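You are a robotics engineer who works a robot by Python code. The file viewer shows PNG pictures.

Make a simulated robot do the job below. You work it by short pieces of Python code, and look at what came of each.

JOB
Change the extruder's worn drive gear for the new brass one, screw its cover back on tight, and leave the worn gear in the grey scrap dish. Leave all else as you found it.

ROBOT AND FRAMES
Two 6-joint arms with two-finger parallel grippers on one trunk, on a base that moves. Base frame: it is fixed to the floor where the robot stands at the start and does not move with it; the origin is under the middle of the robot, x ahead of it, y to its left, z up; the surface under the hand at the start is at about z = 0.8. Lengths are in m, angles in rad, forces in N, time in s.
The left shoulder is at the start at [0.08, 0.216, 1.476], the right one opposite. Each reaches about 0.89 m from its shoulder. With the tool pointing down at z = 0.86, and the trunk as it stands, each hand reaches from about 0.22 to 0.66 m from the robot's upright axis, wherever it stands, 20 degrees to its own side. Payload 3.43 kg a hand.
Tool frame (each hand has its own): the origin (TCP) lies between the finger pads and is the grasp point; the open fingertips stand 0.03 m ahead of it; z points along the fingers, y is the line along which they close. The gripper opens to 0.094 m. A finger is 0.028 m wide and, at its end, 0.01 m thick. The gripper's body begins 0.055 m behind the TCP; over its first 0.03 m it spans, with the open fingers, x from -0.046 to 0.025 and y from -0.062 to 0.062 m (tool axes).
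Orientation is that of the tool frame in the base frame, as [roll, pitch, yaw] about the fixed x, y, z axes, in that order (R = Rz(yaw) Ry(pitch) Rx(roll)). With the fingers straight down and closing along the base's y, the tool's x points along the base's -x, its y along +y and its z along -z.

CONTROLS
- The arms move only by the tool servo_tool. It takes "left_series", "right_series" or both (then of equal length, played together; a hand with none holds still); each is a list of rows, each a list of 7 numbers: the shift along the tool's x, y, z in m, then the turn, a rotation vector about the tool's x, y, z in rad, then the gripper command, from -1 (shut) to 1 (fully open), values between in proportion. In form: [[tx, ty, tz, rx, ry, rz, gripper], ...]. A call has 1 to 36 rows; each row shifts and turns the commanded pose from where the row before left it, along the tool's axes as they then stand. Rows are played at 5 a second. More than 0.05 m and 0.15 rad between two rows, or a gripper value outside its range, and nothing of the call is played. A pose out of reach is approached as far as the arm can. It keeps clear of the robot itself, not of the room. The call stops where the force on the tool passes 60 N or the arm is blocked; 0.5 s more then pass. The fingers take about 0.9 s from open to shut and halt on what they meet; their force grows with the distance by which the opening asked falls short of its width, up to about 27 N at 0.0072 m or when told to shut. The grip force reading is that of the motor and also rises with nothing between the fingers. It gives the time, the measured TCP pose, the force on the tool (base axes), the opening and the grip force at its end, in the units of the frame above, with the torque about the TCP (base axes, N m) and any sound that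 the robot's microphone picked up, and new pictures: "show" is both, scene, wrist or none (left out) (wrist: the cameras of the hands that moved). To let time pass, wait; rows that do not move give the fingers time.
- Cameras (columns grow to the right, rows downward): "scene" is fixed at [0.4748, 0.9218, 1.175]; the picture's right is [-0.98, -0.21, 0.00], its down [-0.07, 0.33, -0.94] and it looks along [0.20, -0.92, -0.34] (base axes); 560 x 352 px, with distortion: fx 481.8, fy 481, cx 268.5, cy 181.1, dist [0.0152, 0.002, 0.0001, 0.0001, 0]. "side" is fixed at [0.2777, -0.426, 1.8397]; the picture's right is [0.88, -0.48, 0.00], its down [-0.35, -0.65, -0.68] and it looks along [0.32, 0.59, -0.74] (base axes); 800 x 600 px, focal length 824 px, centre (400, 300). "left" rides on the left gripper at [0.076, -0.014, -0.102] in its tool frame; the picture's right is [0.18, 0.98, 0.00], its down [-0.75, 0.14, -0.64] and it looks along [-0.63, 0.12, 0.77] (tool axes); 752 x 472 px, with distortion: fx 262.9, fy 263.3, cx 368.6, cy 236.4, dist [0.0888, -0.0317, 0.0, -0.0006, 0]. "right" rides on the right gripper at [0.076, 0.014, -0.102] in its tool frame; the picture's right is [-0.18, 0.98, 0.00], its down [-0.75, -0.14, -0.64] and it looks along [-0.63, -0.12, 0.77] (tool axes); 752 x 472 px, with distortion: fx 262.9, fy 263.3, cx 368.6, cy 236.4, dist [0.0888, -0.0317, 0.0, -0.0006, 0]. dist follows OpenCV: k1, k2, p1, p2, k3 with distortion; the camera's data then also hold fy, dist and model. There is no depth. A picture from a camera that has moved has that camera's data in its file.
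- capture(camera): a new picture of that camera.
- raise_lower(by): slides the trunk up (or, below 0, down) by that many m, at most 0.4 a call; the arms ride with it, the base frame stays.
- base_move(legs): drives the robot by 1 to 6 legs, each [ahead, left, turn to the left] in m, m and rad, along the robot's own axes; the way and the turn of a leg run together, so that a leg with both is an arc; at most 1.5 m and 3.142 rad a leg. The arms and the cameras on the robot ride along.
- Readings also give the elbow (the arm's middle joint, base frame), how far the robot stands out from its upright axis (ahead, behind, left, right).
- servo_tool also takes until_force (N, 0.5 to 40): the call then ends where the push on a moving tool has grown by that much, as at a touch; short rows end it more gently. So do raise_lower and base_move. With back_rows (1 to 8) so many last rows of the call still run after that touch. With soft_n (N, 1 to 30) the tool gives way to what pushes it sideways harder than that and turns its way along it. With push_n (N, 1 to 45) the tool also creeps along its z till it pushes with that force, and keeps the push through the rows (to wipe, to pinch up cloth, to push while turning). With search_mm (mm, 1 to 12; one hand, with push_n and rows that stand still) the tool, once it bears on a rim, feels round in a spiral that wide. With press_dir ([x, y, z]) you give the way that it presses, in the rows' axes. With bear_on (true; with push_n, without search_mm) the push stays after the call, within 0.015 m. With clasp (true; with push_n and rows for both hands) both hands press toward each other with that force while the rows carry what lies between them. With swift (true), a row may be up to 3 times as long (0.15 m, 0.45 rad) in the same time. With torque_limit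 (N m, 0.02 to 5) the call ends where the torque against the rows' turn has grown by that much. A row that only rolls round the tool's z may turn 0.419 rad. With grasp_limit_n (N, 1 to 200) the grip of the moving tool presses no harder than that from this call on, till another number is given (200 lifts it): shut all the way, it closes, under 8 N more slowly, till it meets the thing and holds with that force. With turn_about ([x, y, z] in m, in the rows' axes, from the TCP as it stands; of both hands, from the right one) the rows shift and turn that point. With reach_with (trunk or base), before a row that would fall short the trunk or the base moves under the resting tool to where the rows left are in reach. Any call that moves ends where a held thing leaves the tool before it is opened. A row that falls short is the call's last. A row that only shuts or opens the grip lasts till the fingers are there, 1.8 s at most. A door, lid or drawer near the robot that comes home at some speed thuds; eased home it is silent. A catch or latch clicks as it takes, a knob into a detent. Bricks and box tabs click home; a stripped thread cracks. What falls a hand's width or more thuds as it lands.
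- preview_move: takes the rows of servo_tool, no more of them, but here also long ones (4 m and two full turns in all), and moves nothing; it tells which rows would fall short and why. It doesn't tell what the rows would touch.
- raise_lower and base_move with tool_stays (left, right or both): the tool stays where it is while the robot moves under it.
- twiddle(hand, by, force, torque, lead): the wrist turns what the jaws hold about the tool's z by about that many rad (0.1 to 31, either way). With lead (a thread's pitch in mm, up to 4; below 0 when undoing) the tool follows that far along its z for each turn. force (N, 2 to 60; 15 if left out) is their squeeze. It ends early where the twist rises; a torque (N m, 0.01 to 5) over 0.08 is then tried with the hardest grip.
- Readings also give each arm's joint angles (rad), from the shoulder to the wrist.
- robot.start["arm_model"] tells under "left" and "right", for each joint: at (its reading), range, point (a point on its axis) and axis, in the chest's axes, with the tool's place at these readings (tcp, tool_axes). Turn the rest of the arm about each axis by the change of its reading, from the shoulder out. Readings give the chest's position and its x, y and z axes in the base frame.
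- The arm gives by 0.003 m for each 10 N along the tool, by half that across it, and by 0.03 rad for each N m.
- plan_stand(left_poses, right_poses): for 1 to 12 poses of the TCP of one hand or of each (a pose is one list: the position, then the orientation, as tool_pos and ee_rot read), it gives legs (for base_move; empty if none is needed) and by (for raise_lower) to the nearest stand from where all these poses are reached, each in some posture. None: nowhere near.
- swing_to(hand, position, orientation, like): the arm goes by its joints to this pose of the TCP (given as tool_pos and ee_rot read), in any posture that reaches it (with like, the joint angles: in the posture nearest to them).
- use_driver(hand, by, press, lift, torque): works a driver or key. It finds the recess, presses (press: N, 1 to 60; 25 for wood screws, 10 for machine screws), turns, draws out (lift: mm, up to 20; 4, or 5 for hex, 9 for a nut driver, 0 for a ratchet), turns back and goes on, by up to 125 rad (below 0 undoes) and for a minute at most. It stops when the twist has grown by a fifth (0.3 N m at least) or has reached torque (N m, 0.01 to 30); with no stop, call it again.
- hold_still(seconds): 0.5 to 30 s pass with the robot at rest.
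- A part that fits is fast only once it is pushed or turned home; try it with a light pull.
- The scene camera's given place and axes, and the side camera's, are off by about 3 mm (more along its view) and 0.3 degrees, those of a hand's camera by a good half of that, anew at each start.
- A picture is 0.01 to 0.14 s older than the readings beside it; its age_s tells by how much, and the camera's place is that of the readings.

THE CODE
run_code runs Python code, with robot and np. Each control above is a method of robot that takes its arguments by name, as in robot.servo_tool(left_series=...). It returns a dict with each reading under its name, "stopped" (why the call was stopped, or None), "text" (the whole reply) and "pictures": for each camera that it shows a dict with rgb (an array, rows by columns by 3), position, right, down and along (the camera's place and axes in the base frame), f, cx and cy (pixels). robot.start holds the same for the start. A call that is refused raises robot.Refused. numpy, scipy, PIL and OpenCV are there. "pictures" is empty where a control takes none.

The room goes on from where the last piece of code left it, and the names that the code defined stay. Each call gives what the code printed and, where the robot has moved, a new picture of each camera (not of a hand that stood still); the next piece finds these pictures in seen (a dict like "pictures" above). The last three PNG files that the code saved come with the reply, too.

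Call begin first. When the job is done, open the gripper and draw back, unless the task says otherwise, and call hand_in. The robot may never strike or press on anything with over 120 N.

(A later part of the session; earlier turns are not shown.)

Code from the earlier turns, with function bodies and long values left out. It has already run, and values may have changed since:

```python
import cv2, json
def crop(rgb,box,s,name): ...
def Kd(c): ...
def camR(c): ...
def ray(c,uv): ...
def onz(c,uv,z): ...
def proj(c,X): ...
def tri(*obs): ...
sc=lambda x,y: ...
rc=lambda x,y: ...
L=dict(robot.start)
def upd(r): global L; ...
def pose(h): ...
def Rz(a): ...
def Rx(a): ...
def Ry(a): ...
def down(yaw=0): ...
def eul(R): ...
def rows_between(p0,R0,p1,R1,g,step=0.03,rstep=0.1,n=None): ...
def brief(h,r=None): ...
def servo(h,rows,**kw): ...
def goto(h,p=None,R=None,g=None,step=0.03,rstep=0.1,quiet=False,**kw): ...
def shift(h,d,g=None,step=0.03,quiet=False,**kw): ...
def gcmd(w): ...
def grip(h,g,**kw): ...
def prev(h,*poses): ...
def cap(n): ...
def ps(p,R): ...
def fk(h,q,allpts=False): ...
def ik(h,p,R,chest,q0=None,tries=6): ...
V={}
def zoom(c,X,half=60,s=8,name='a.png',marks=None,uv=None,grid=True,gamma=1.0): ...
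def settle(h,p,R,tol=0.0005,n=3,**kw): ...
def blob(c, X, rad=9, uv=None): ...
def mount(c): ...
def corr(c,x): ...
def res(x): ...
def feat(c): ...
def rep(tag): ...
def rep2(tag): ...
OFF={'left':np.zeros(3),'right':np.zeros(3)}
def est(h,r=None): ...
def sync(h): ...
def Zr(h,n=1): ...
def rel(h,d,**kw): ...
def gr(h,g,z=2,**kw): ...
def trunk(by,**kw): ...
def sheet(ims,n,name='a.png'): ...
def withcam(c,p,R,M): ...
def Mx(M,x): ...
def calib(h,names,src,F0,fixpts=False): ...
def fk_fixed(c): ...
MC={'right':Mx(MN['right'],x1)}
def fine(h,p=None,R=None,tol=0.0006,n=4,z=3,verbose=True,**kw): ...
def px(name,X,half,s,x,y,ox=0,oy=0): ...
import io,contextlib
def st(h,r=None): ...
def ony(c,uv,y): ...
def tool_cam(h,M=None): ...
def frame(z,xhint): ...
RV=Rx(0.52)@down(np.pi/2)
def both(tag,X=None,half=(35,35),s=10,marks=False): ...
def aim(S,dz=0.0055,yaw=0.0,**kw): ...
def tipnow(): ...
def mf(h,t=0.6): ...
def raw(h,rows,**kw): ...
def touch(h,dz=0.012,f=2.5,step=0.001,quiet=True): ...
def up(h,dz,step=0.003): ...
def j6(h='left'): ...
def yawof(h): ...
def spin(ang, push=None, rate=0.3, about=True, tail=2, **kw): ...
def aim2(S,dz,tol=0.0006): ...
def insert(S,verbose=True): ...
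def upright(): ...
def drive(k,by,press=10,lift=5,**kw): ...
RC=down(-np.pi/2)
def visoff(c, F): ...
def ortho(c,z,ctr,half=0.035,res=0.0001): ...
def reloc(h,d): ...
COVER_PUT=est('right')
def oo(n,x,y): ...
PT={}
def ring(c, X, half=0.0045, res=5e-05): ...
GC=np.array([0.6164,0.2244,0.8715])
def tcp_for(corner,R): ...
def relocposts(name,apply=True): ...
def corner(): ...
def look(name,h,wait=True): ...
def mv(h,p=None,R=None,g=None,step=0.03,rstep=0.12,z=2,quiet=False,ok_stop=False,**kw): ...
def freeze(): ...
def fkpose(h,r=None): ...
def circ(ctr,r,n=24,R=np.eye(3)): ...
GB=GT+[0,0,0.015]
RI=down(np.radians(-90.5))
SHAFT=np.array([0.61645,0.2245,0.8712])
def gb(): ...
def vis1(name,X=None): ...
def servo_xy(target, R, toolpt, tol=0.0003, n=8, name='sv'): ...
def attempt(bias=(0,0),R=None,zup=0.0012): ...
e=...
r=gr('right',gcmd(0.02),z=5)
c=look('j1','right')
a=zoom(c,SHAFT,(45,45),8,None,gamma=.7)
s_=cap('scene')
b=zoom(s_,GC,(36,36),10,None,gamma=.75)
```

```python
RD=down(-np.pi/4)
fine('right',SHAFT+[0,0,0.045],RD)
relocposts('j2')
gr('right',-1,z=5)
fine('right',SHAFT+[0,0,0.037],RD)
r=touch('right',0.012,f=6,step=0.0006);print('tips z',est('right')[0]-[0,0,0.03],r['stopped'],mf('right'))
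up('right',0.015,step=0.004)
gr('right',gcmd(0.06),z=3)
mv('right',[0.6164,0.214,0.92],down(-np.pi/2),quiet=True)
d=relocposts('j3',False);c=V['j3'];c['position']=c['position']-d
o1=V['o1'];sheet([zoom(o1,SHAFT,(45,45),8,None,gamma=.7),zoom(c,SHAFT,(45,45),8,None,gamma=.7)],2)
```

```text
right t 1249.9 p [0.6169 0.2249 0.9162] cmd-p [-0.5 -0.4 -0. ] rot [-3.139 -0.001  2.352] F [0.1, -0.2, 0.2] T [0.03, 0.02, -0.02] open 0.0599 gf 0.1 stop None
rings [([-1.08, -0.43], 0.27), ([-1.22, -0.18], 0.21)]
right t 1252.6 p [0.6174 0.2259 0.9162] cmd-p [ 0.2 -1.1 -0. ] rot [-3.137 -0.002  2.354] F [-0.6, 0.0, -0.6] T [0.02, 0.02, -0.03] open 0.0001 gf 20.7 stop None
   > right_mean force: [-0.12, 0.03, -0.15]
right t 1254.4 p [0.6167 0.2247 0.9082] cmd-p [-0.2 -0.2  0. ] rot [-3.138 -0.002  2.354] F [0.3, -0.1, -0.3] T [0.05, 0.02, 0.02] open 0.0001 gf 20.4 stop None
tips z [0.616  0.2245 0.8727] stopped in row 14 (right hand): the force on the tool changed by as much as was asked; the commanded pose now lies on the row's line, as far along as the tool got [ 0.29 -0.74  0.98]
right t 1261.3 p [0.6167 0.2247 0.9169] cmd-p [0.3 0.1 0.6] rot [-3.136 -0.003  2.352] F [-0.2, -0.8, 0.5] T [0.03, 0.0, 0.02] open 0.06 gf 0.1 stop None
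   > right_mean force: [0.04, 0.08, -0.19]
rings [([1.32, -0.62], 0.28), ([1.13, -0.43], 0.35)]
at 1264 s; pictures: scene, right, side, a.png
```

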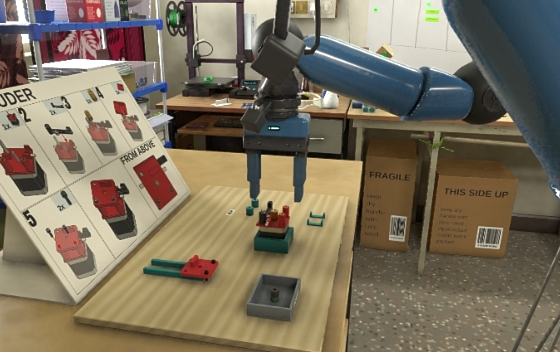

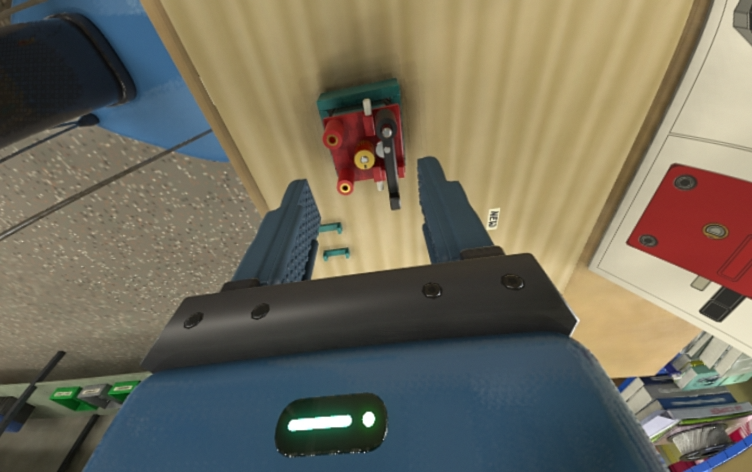

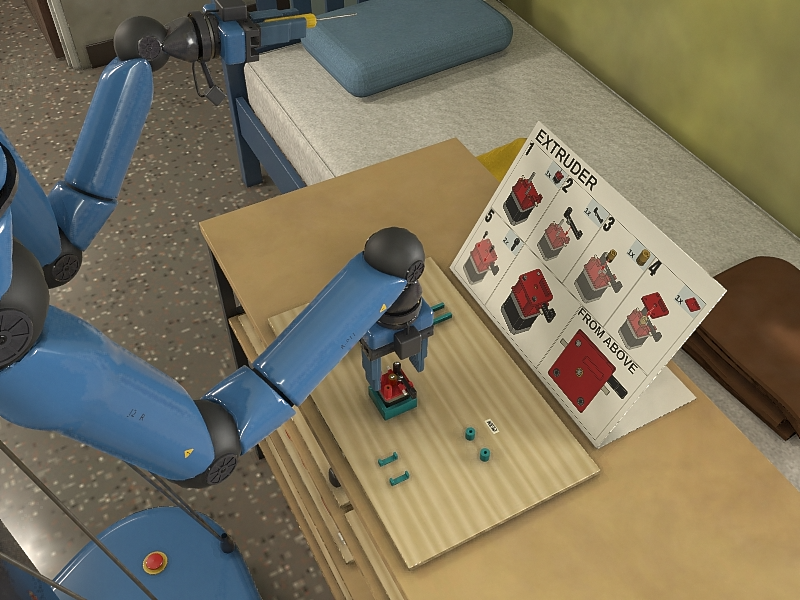

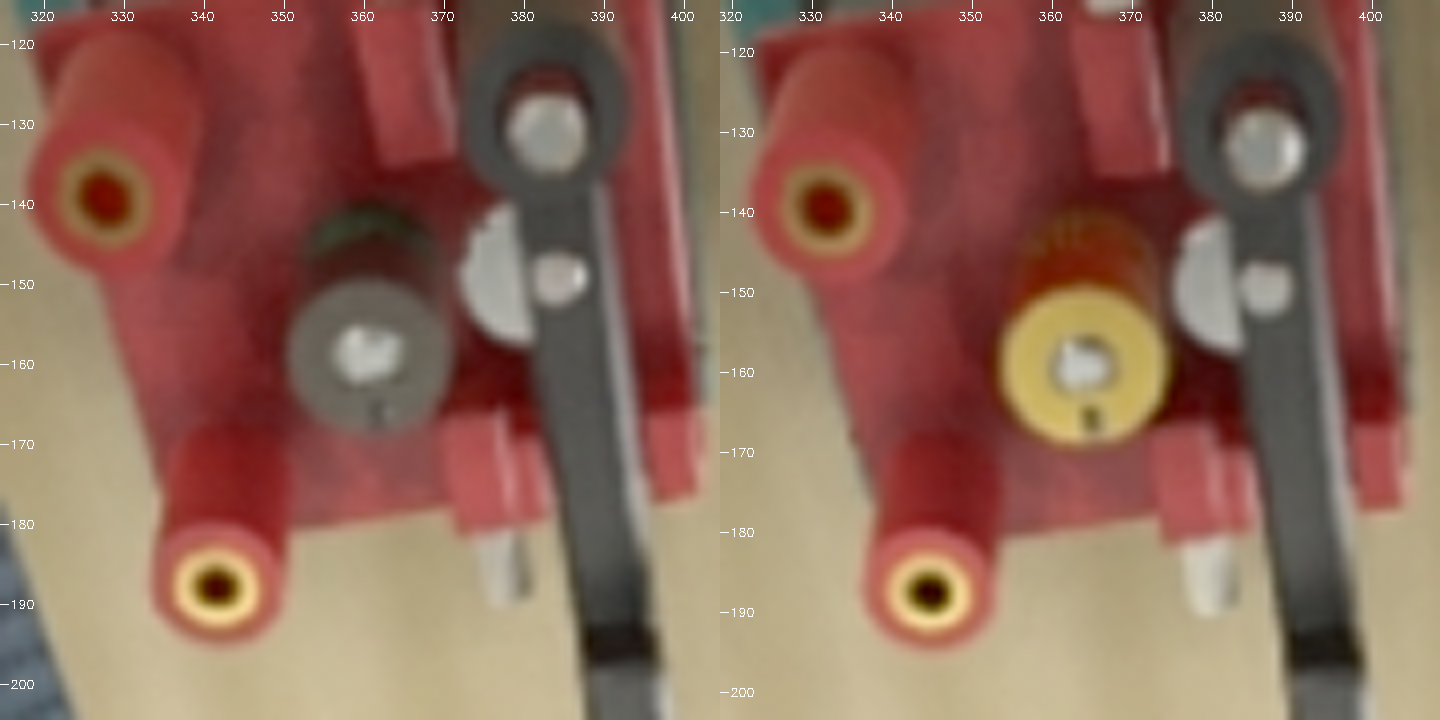

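```python
reloc('right',d)
tk=withcam(V['kr3'],np.zeros(3),np.eye(3),MC['right'])
ZC=0.0325
HOLE_T=onz(tk,blob(tk,None,uv=(364.7,148.5)),ZC);SCR_T=onz(tk,blob(tk,None,uv=(307.5,160.5)),ZC-0.0015)
print(HOLE_T,SCR_T,COVER_PUT[0])
PC,RC_=COVER_PUT
mv('right',[0.69,0.31,0.92],RC,quiet=True)
gr('right',gcmd(0.02),z=3)
fine('right',PC+[0,0,0.018],RC)
c=look('cv1','right')
Hm=PC+RC_@HOLE_T;Sm=PC+RC_@SCR_T
print(visoff(c,{'h':Hm,'s':Sm})*1000)
zoom(c,Hm+[-0.012,-0.01,0],(60,55),8,'a.png',marks=[Hm,Sm])
```

```text
[0.0235 0.0047 0.0325] [ 0.0232 -0.0261  0.031 ] [0.713  0.3332 0.8567]
right t 1268.1 p [0.688  0.3081 0.9193] cmd-p [2.  1.9 0.7] rot [-3.141  0.002  1.574] F [-0.1, -0.4, -0.2] T [0.02, 0.0, -0.01] open 0.0199 gf 0.0 stop None
   > right_mean force: [-0.14, -0.38, 0.06]
right t 1270.8 p [0.7133 0.3329 0.8742] cmd-p [-0.3  0.3  0.5] rot [3.141 0.002 1.574] F [0.6, 0.7, -0.8] T [-0.01, 0.01, -0.03] open 0.0199 gf 0.1 stop None
[[-0.8206 -0.0018  0.    ]
 [-0.3405  0.1668  0.    ]]
a.png origin 287 101 scale 8
at 1271 s; pictures: scene, right, side, a.png
```

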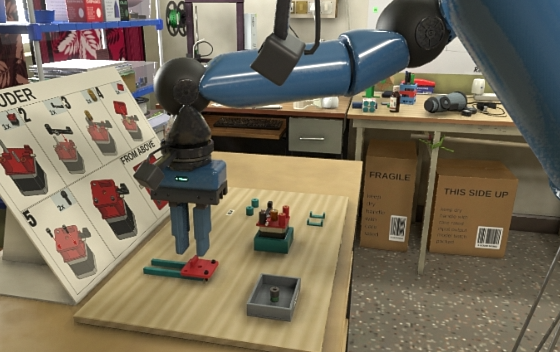

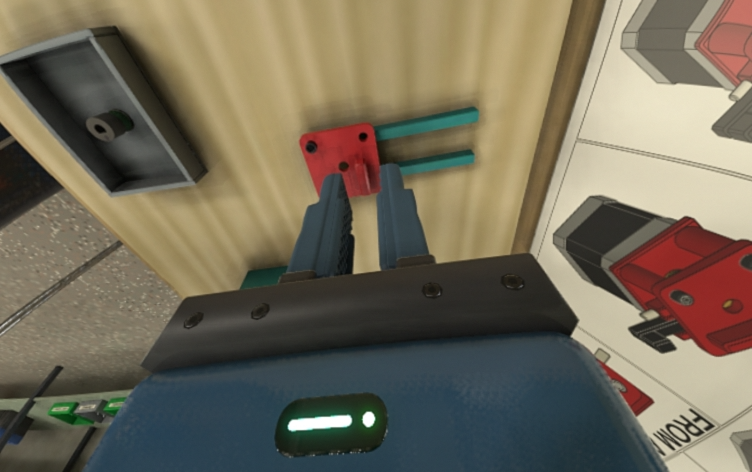

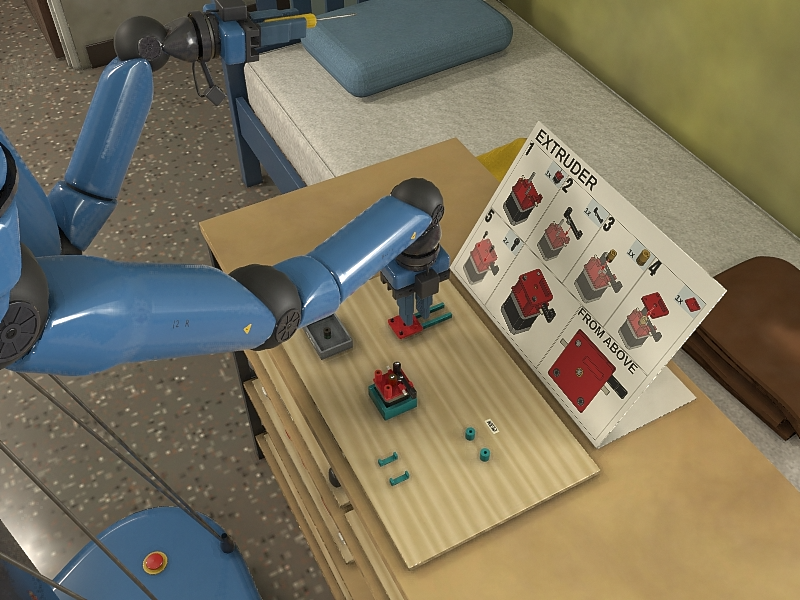

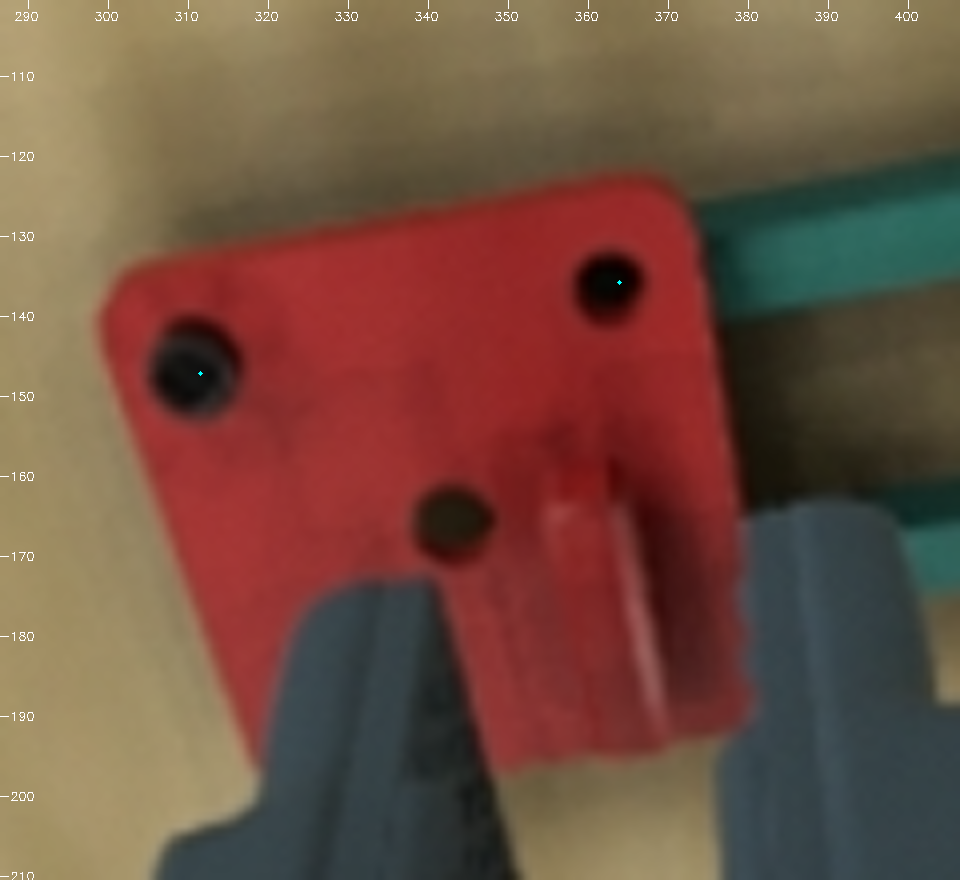

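```python
reloc('right',[-0.0006,0.0001,0])
fine('right',PC+[0,0,0.005],RC,step=0.004)
r=touch('right',0.008,f=2,step=0.0005);print(est('right')[0],r['stopped'])
zt=est('right')[0][2]
fine('right',[PC[0],PC[1],zt+0.0014],RC,tol=0.0005)
gr('right',-1,grasp_limit_n=15,z=5)
c=look('cv2','right')
up('right',0.02,step=0.003);st('right')
c=look('cv3','right');t3=withcam(c,np.zeros(3),np.eye(3),MC['right'])
print(onz(t3,blob(t3,HOLE_T),ZC)-HOLE_T,onz(t3,blob(t3,SCR_T),ZC-0.0015)-SCR_T)
sheet([zoom(V[n],None,(55,50),6,None,uv=(345,175)) for n in ('kr1','cv3')],2)
```

```text
right t 1276.4 p [0.7127 0.3322 0.8623] cmd-p [ 0.3  1.  -0.6] rot [-3.142  0.002  1.574] F [0.6, -0.4, 0.0] T [0.01, -0.02, 0.02] open 0.0199 gf 0.1 stop None
[0.7124 0.332  0.8545] None
right t 1280.9 p [0.7125 0.3334 0.8563] cmd-p [ 0.5 -0.2 -0.4] rot [-3.142  0.002  1.574] F [-0.5, 0.6, 0.0] T [-0.01, 0.01, -0.02] open 0.0199 gf 0.1 stop None
right t 1283.1 p [0.7122 0.3332 0.8553] cmd-p [0.9 0.  0.6] rot [-3.139  0.003  1.574] F [-0.1, 0.0, -0.2] T [0.02, -0.02, 0.01] open 0.0053 gf 15.3 stop None
   > right_mean force: [-0.08, 0.04, 0.08]
right t 1285.5 p [0.7107 0.3325 0.8766] cmd-p [0. 0. 0.] rot [-3.141  0.003  1.574] F [0.2, 0.2, -0.4] T [-0.04, -0.01, 0.0] open 0.0053 gf 15.3 stop None
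[-0.0003  0.0001  0.    ] [-0.0004  0.0005  0.    ]
at 1286 s; pictures: scene, right, side, a.png
```

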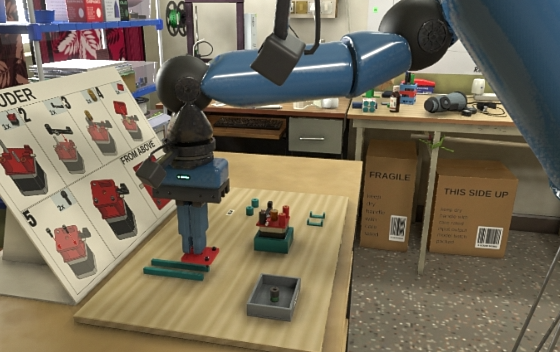

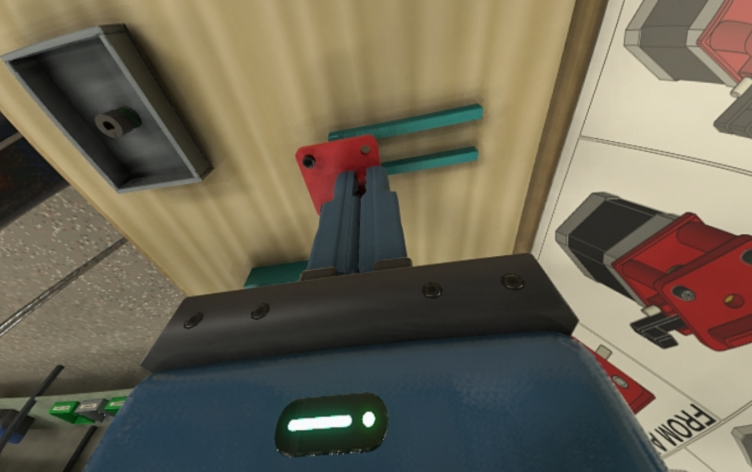

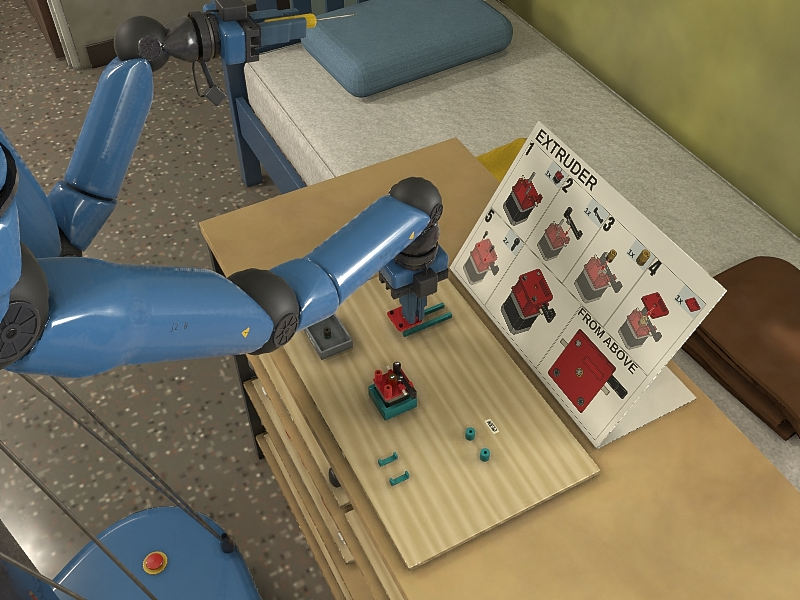

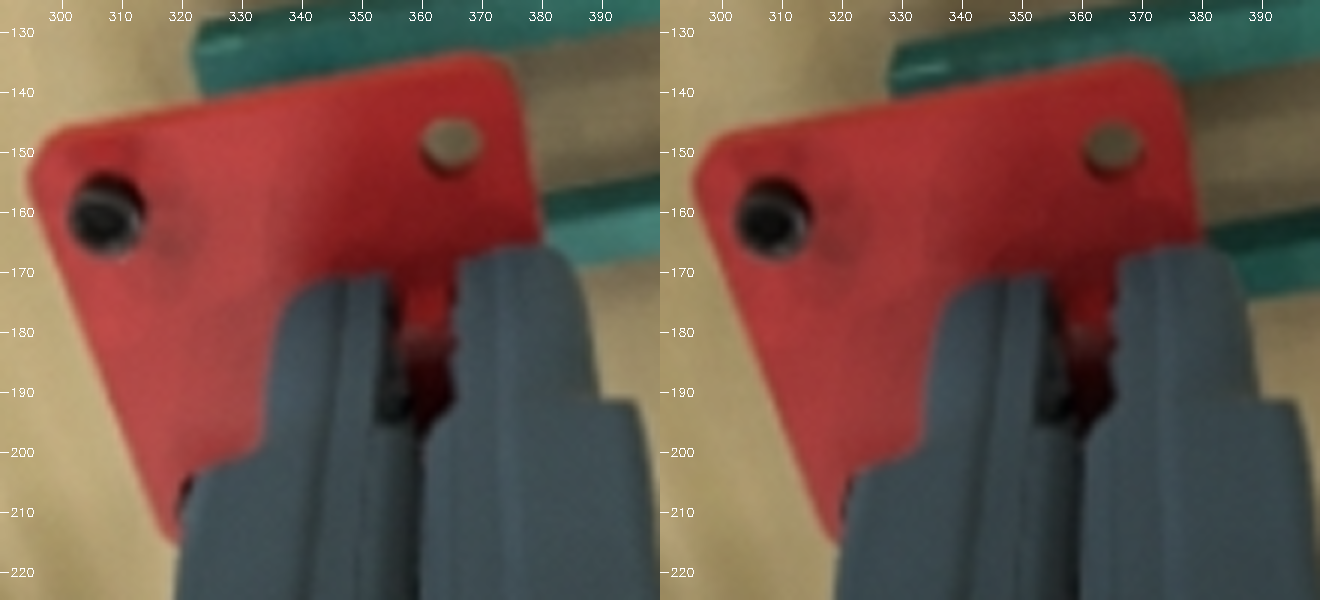

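```python
def tube(c,X=None,z=0.859):
    X=np.array([0.6225,0.2495,z]) if X is None else X
    res=0.00005;im=ortho(c,X[2],X,0.008,res).astype(float);n=im.shape[0]
    w=np.minimum(im[...,0],im[...,2])  # white: high in red and blue
    w=cv2.GaussianBlur(w,(0,0),3);th=(np.percentile(w,97)+np.percentile(w,50))/2
    nl,lab,stt,ce=cv2.connectedComponentsWithStats((w>th).astype(np.uint8))
    i=1+np.argmax(stt[1:,4]);m=lab==i
    jj=np.nonzero(m.any(0))[0];ii=np.nonzero(m)[0]
    # x from the centroid, y from the middle of both ends
    cx=-(ce[i][1]-n/2+.5)*res;cy=-(ce[i][0]-n/2+.5)*res
    return X+[cx,cy,0],stt[i,4]*res*res*1e6
for n in ('j3','j1','i0','i2','i4','ia','kl3','sh1','o1'):
    c=V[n];d,s_=ring(c,PT['postL']);t,a=tube(c);print(n,(t-d)*1000,round(a,1),round(s_,2))
for n in ('kref','k3','kl0','kl1','kl2','kl3'):
    c=V[n];t,a=tube(c);R_=c['fk'][1];p_=np.array(c['position'])-R_@MC['right'][0];print(n,'tcp-tube',((p_-t)*1000).round(2),round(a,1))
```

```text
j3 [622.71   249.2481 859.    ] 31.4 0.28
j1 [622.7183 249.1783 859.    ] 32.8 0.31
i0 [622.5579 249.3858 859.    ] 33.0 0.29
i2 [622.573  249.4337 859.    ] 33.3 0.32
i4 [622.4489 249.4655 859.    ] 33.2 0.32
ia [622.4103 249.2649 859.    ] 33.5 0.36
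kl3 [622.65   249.5107 859.    ] 32.8 0.18
sh1 [622.8238 249.186  859.    ] 33.6 0.3
o1 [622.7476 249.5918 859.    ] 32.3 0.24
kref tcp-tube [  4.06 -33.3   50.5 ] 34.5
k3 tcp-tube [  4.06 -33.5   52.08] 34.0
kl0 tcp-tube [  4.11 -33.43  53.36] 34.0
kl1 tcp-tube [  4.12 -32.55  56.2 ] 34.6
kl2 tcp-tube [  3.67 -33.77  63.57] 34.2
kl3 tcp-tube [  4.17 -33.49  75.25] 32.8
at 1286 s; pictures: none, as the robot has not moved
```

```python
TUBE=np.array([0.6226,0.2494,0.859])
SEAT=TUBE+[0.00395,-0.0333,0.0500]
def vis1(name,X=None):
    c=look(name,'right');t,a=tube(c);assert 26<a<40,a
    d=t-TUBE;reloc('right',d);return d
mv('right',[0.70,0.31,0.93],RC,quiet=True,step=0.012)
fine('right',SEAT+[0,0,0.024],RC,step=0.012)
print(vis1('p0')*1000,ring(look('p0b','right'),PT['postL']))
fine('right',SEAT+[0,0,0.011],RC,step=0.004)
servo_xy(SEAT+[0,0,0.0085],RC,np.zeros(3),tol=0.0003)
def cshow(n):
    a=zoom(V[n],None,(55,50),7,None,uv=(345,160),gamma=.8)
    s_=cap('scene');b=zoom(s_,GC+[0,0,0.005],(35,35),10,None,gamma=.75);sheet([a,b],2)
r=touch('right',0.005,f=2,step=0.0005);vis1('p1');print((est('right')[0]-SEAT)*1000,bool(r['stopped']),mf('right'))
cshow('p1')
```

```text
right t 1294.2 p [0.6265 0.2157 0.9331] cmd-p [ 0.   0.4 -0.1] rot [3.139 0.001 1.567] F [0.5, -1.0, -0.2] T [0.0, -0.02, 0.03] open 0.0053 gf 15.2 stop None
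[ 0.3277 -0.0338  0.    ] (array([-0.    , -0.0001,  0.    ]), np.float64(0.2149584299245363))
right t 1300.3 p [0.6274 0.2161 0.9194] cmd-p [-0.9 -0.   0.6] rot [3.139 0.001 1.567] F [-0.5, -0.5, -0.5] T [0.0, 0.01, -0.02] open 0.0053 gf 15.0 stop None
  err mm [-0.37  0.17 -2.45] fix [0.86 0.28 0.  ]
  err mm [ 0.18  0.37 -0.05] fix [-0.84 -0.2   0.  ]
  err mm [ 0.19  0.39 -0.  ] fix [0.1  0.02 0.  ]
  err mm [ 0.69  0.27 -0.  ] fix [ 0.5  -0.12  0.  ]
  err mm [ 0.74  0.27 -0.  ] fix [ 0.05 -0.    0.  ]
  err mm [-0.02 -0.16 -0.34] fix [-0.28  0.69  0.  ]
[-0.914  -0.1548  3.1467] True [-0.67  0.31 -1.95]
at 1311 s; pictures: scene, right, side, a.png
```

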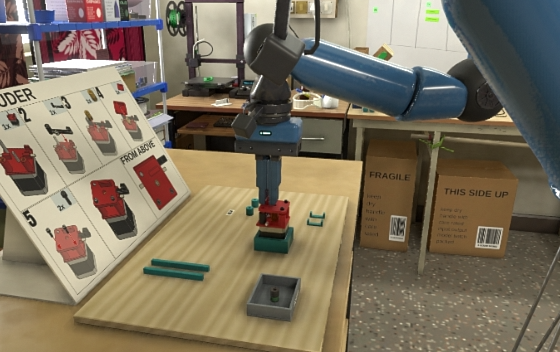

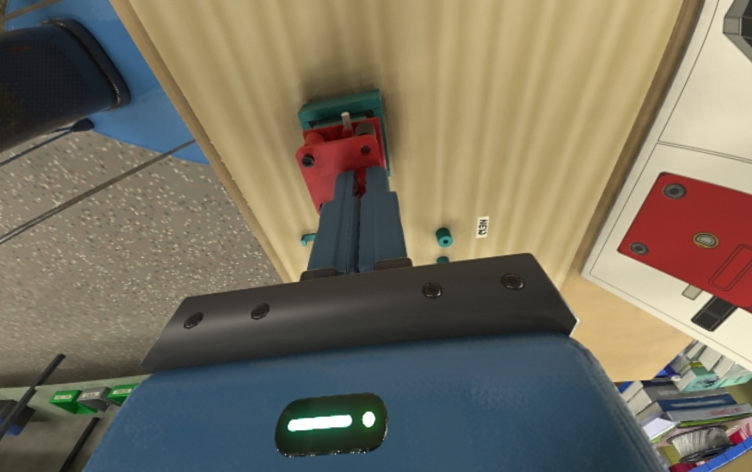

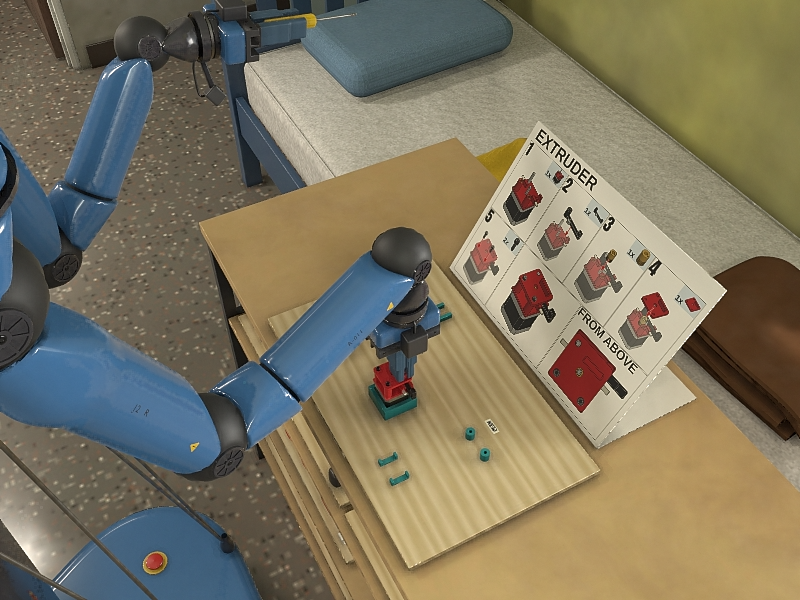

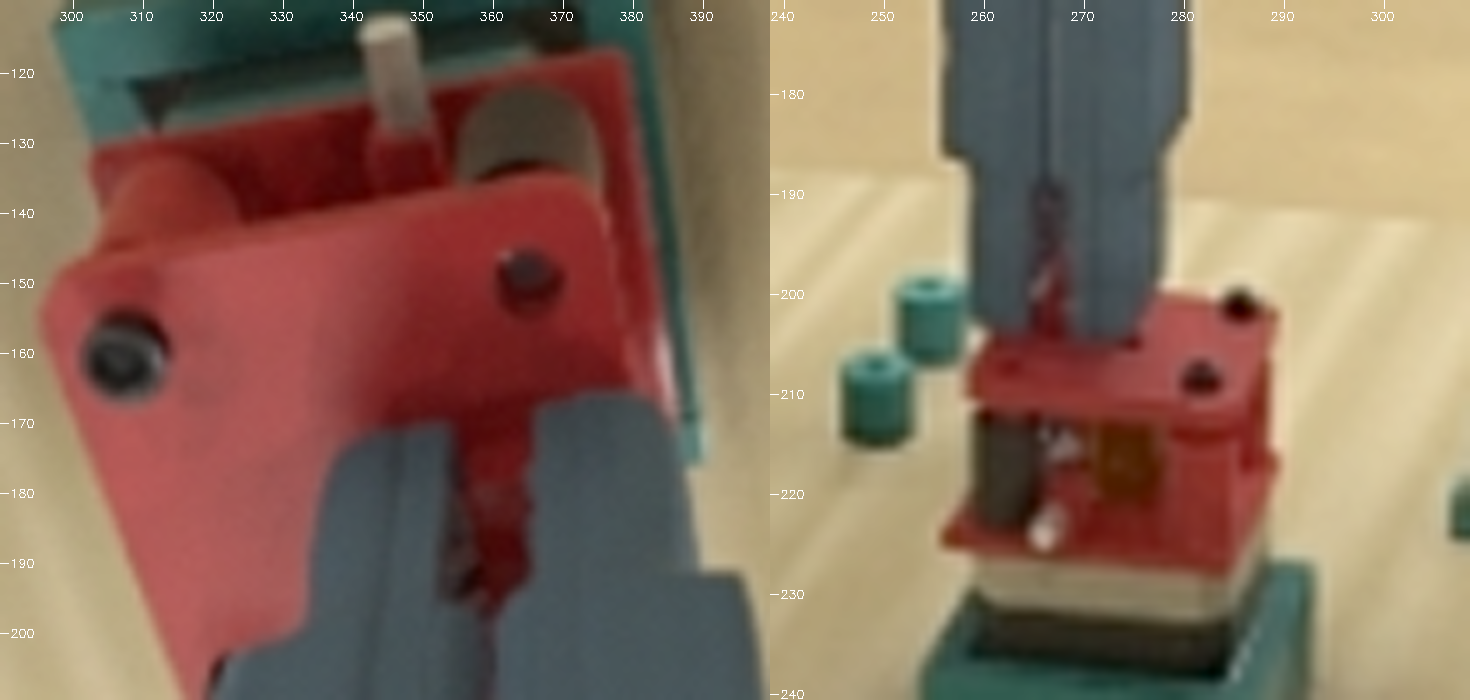

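```python
for k in range(3):
    r=touch('right',0.004,f=4,step=0.0004);vis1('p2');e=(est('right')[0]-SEAT)*1000;print(e,bool(r['stopped']),mf('right'),L['right_torque'])
    if e[2]<0.7 and r['stopped']: break
cshow('p2')
```

```text
[-0.5727  0.1295  0.5436] False [0.94 0.27 0.87] [0.02, -0.01, 0.02]
[-0.0703  0.2223 -0.3504] True [0.15 0.21 0.99] [0.01, 0.0, -0.02]
at 1317 s; pictures: scene, right, side, a.png
```

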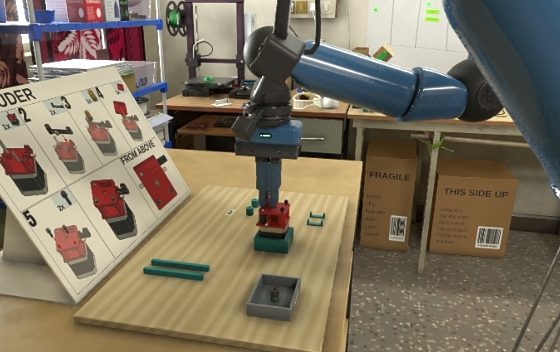

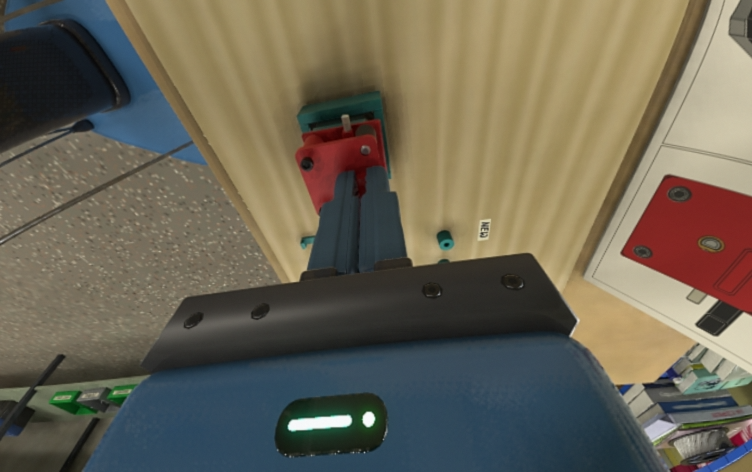

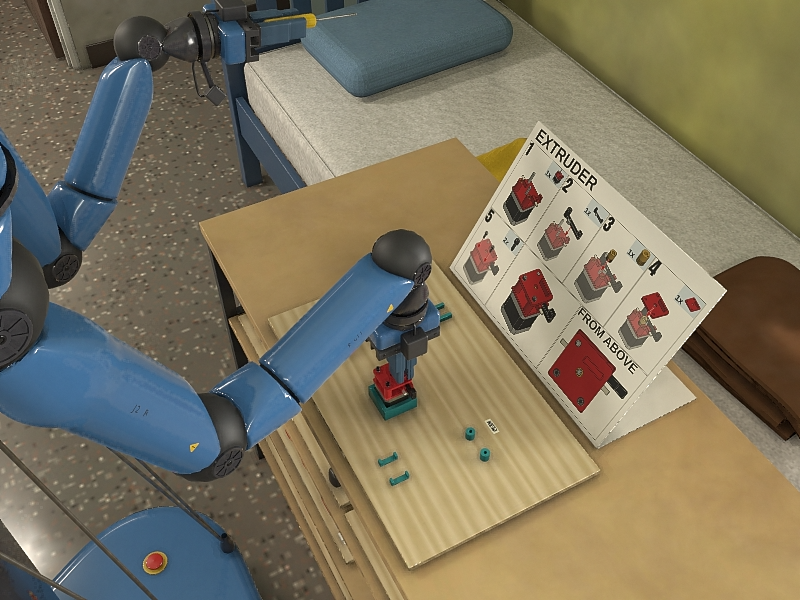

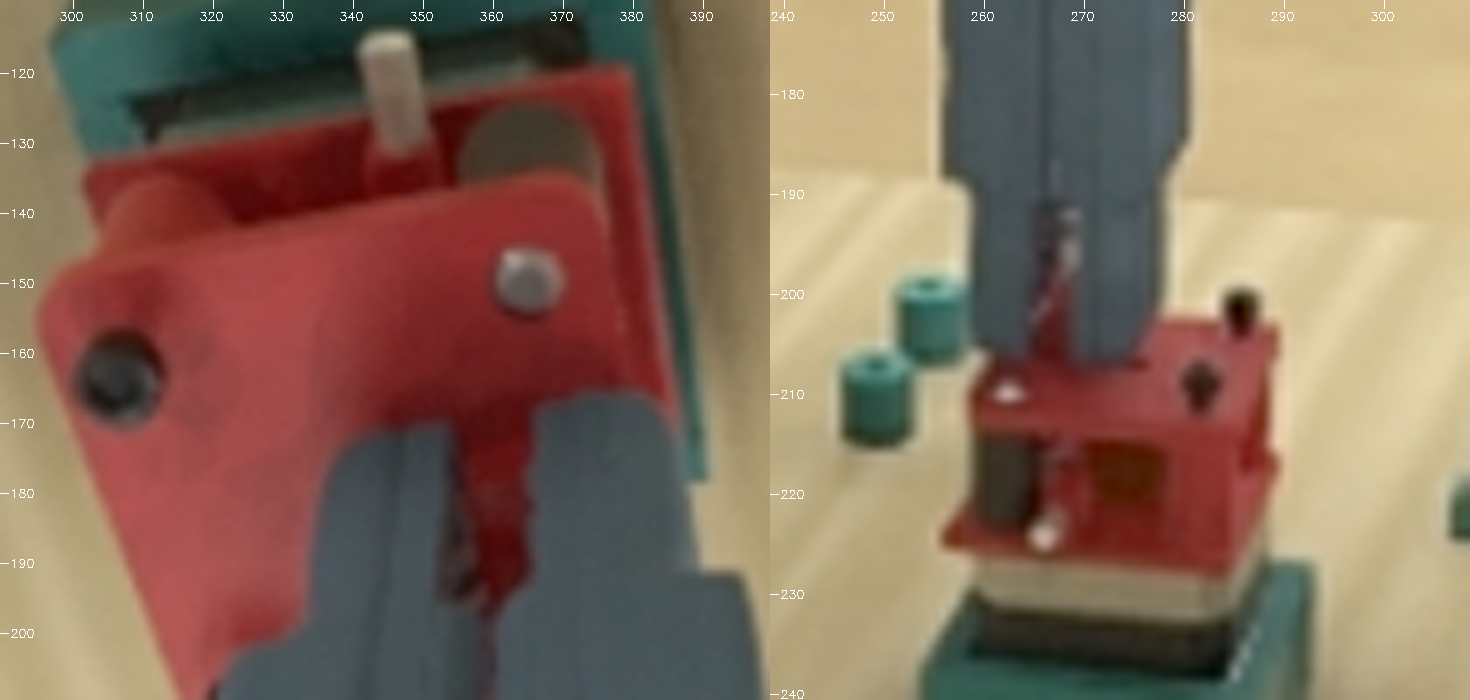

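```python
gr('right',gcmd(0.018),z=4,grasp_limit_n=200)
up('right',0.02,step=0.004)
gr('right',1,z=3)
c=look('q0','right')
mv('right',[0.62,0.15,0.935],down(0),quiet=True)
mv('right',[0.61,0.13,0.93],down(np.pi/2),quiet=True)
mv('right',[0.605,0.158,0.906],RV,z=3)
b=look('v2','right')
sheet([zoom(V[n],None,(45,35),8,None,gamma=.8,uv=proj(V[n],[0.612,0.22,0.875])) for n in ('v1','v2')],2)
```

```text
right t 1318.6 p [0.6271 0.2151 0.9087] cmd-p [-0.7  1.1  0. ] rot [3.139 0.001 1.568] F [-0.6, -0.3, 0.2] T [0.05, 0.04, -0.01] open 0.0182 gf 0.1 stop None
   > right_mean force: [0.11, 0.3, 0.28]
right t 1322.3 p [0.6258 0.2157 0.9282] cmd-p [ 0.5  0.1 -0.1] rot [-3.141  0.002  1.568] F [-0.2, 0.5, 0.2] T [-0.02, -0.01, 0.05] open 0.0938 gf 0.0 stop None
   > right_mean force: [0.17, -0.05, 0.11]
right t 1333.0 p [0.6062 0.1581 0.9057] cmd-p [-1.2 -0.1  0.3] rot [-3.135  0.523 -1.568] F [0.2, 0.6, -0.8] T [0.0, -0.02, -0.02] open 0.0938 gf 0.0 stop None
   > right_mean force: [0.17, 0.36, -0.09]
at 1334 s; pictures: scene, right, side, a.png
```

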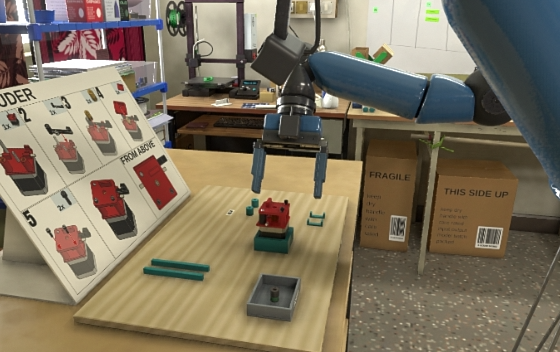

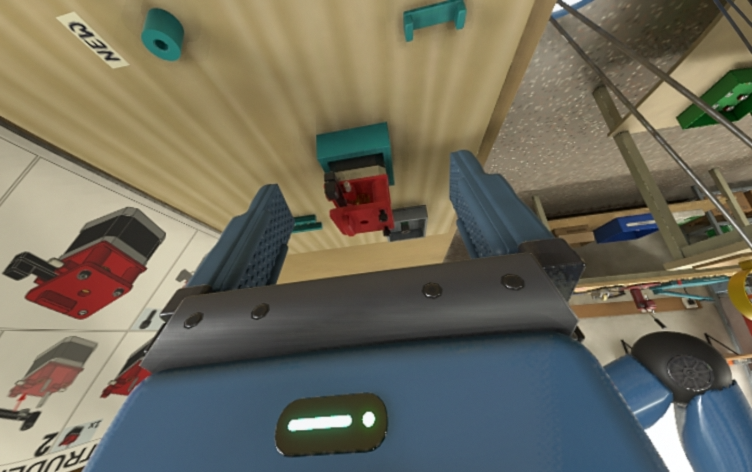

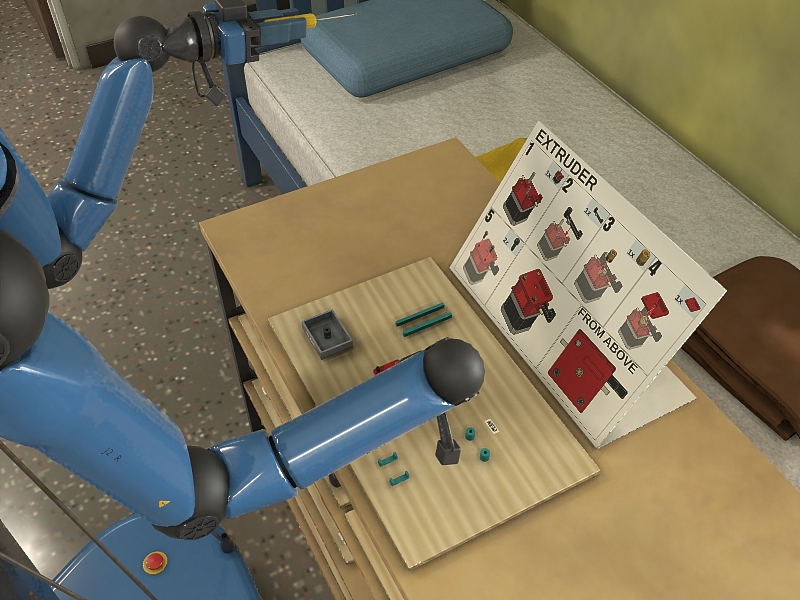

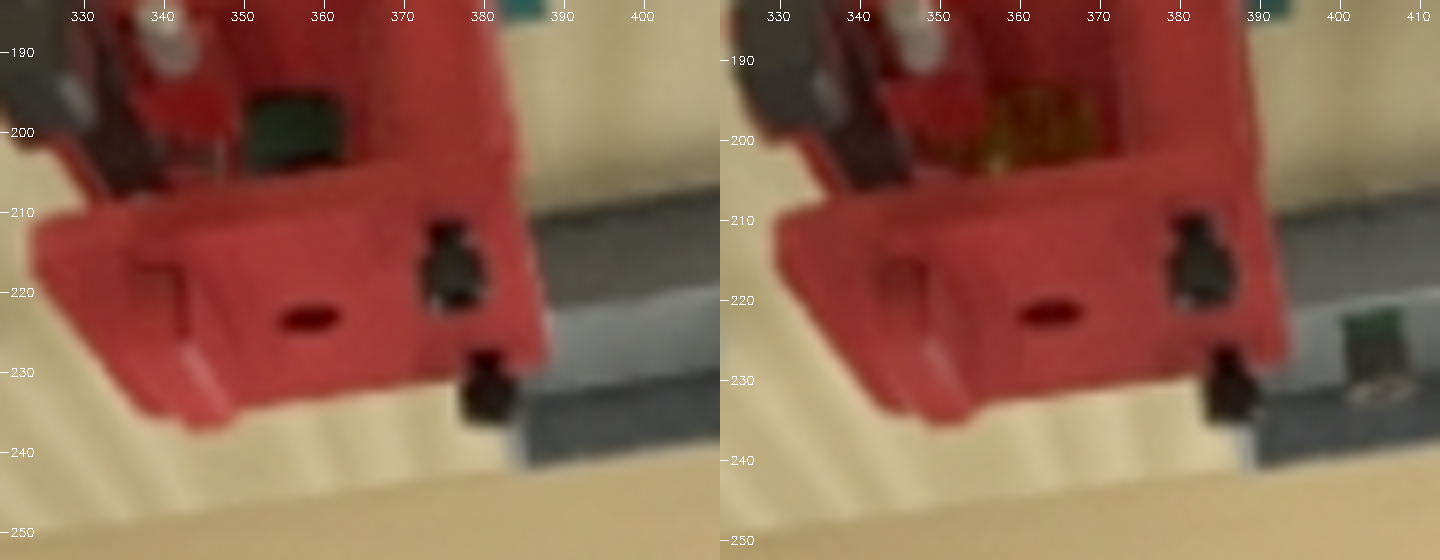

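```python
mv('right',[0.605,0.088,0.922],RV,quiet=True)
r=upd(robot.raise_lower(by=0.108));upd(robot.hold_still(seconds=1));freeze();OFF['right'][:]=0;OFF['left'][:]=0;sync('left');sync('right');print(L['chest position'],L['trunk travel left (down, up)'])
mv('right',[0.605,0.095,0.922],RV)
print(prev('left',([0.62,0.48,1.12],Ry(-0.6)@down(0)),([0.60,0.33,1.04],down(0)),([0.602,0.224,1.025],down(0))))
mv('left',[0.62,0.48,1.12],Ry(-0.6)@down(0),quiet=True)
mv('left',[0.60,0.33,1.04],down(0),quiet=True)
fine('left',[0.6015,0.2095,1.02],down(0));print(L['left_joint angles'])
both('x0',[0.602,0.215,0.888],(30,30),11,True);
```

```text
[0.1121, 0.2988, 1.5013] [-0.834, 0.006]
right t 1340.6 p [0.6032 0.0928 0.9232] cmd-p [ 1.8  2.2 -1.2] rot [ 3.14   0.521 -1.573] F [-0.1, 0.3, 0.3] T [0.01, 0.0, 0.0] open 0.0938 gf 0.2 stop None
   > right_mean force: [0.17, -0.3, 0.01]
every row is in reach
left t 1350.1 p [0.6018 0.2094 1.0196] cmd-p [-0.3  0.1  0.4] rot [-3.141  0.002  3.137] F [0.2, -0.6, -0.6] T [0.02, 0.05, -0.01] open 0.019 gf 27.0 stop None
[-0.639, 0.454, 0.0, 1.335, 0.0, -1.787, 0.635]
tip [0.6024 0.2092 0.896 ]
at 1351 s; pictures: scene, right, left, side, a.png
```

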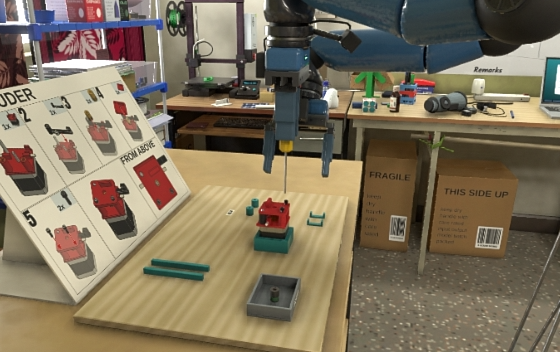

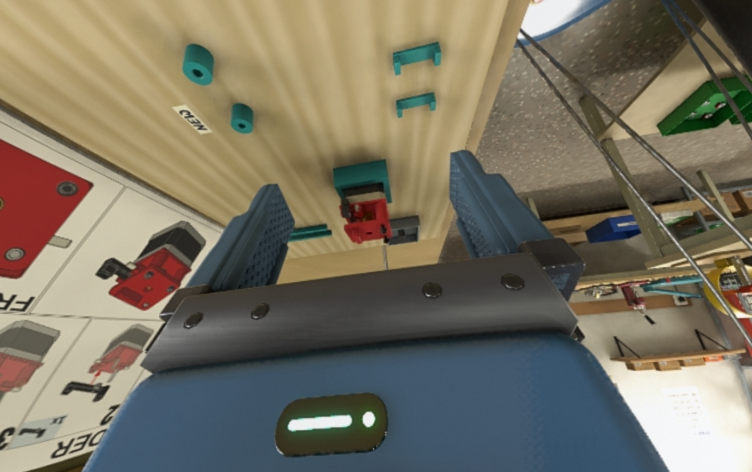

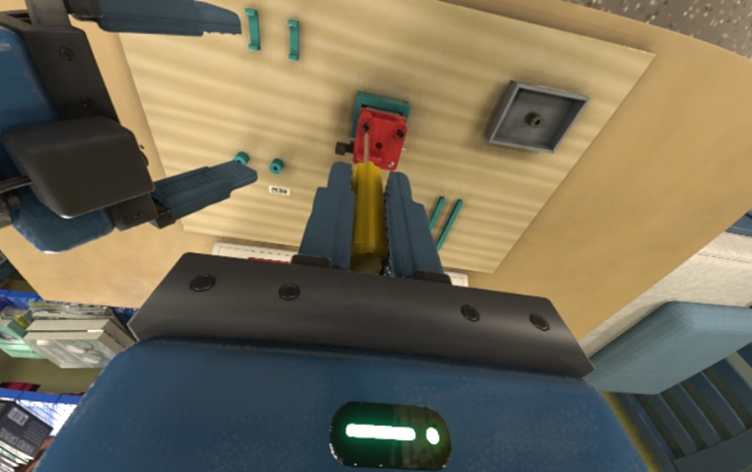

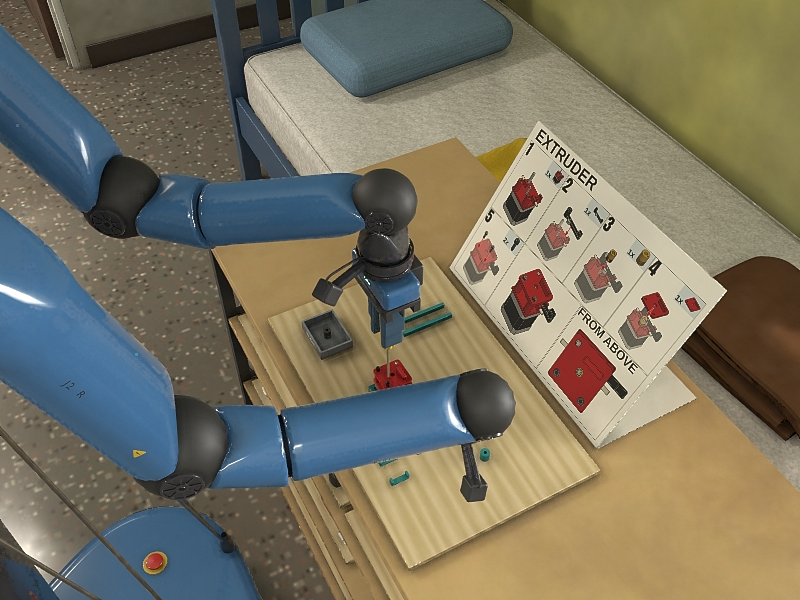

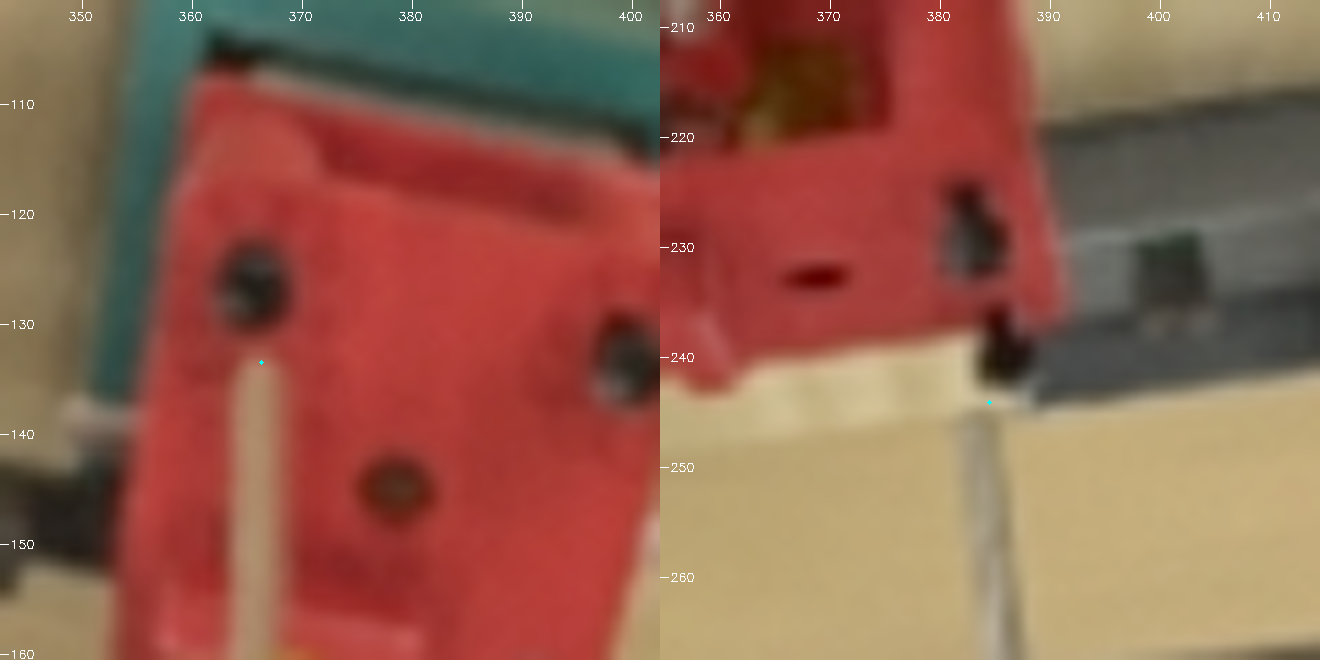

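```python
a,b=V['x0l'],V['x0r']
sR=tri((a,(365.6,126.8)),(b,(383.1,230)));sL=tri((a,(399.7,133.7)),(b,(386,240)));tp=tri((a,(366.2,133.3)),(b,(383.7,245)))
print(sR,sL,tp,tipnow())
dR=sR[0]+[0,0,0.0015]-tp[0];print(dR)
SR2=tipnow()+dR;SL2=SR2+[0.0001,0.031,0];print(SR2,SL2)
aim(SR2,0.0045,tol=0.0005)
both('x1',SR2,(22,25),14,True);
```

```text
(array([0.6019, 0.2084, 0.882 ]), [0.15, 0.15]) (array([0.6023, 0.2393, 0.8816]), [0.06, 0.06]) (array([0.6027, 0.2091, 0.8966]), [0.57, 0.57]) [0.6024 0.2092 0.896 ]
[-0.0008 -0.0007 -0.013 ]
[0.6016 0.2085 0.8829] [0.6017 0.2395 0.8829]
left t 1352.9 p [0.6011 0.2086 1.0112] cmd-p [ 0.1 -0.1 -0.2] rot [-3.141  0.001  3.137] F [0.7, 0.2, -0.8] T [0.02, -0.02, -0.01] open 0.019 gf 26.2 stop None
tip [0.6016 0.2085 0.8876]
at 1354 s; pictures: scene, left, side, a.png
```

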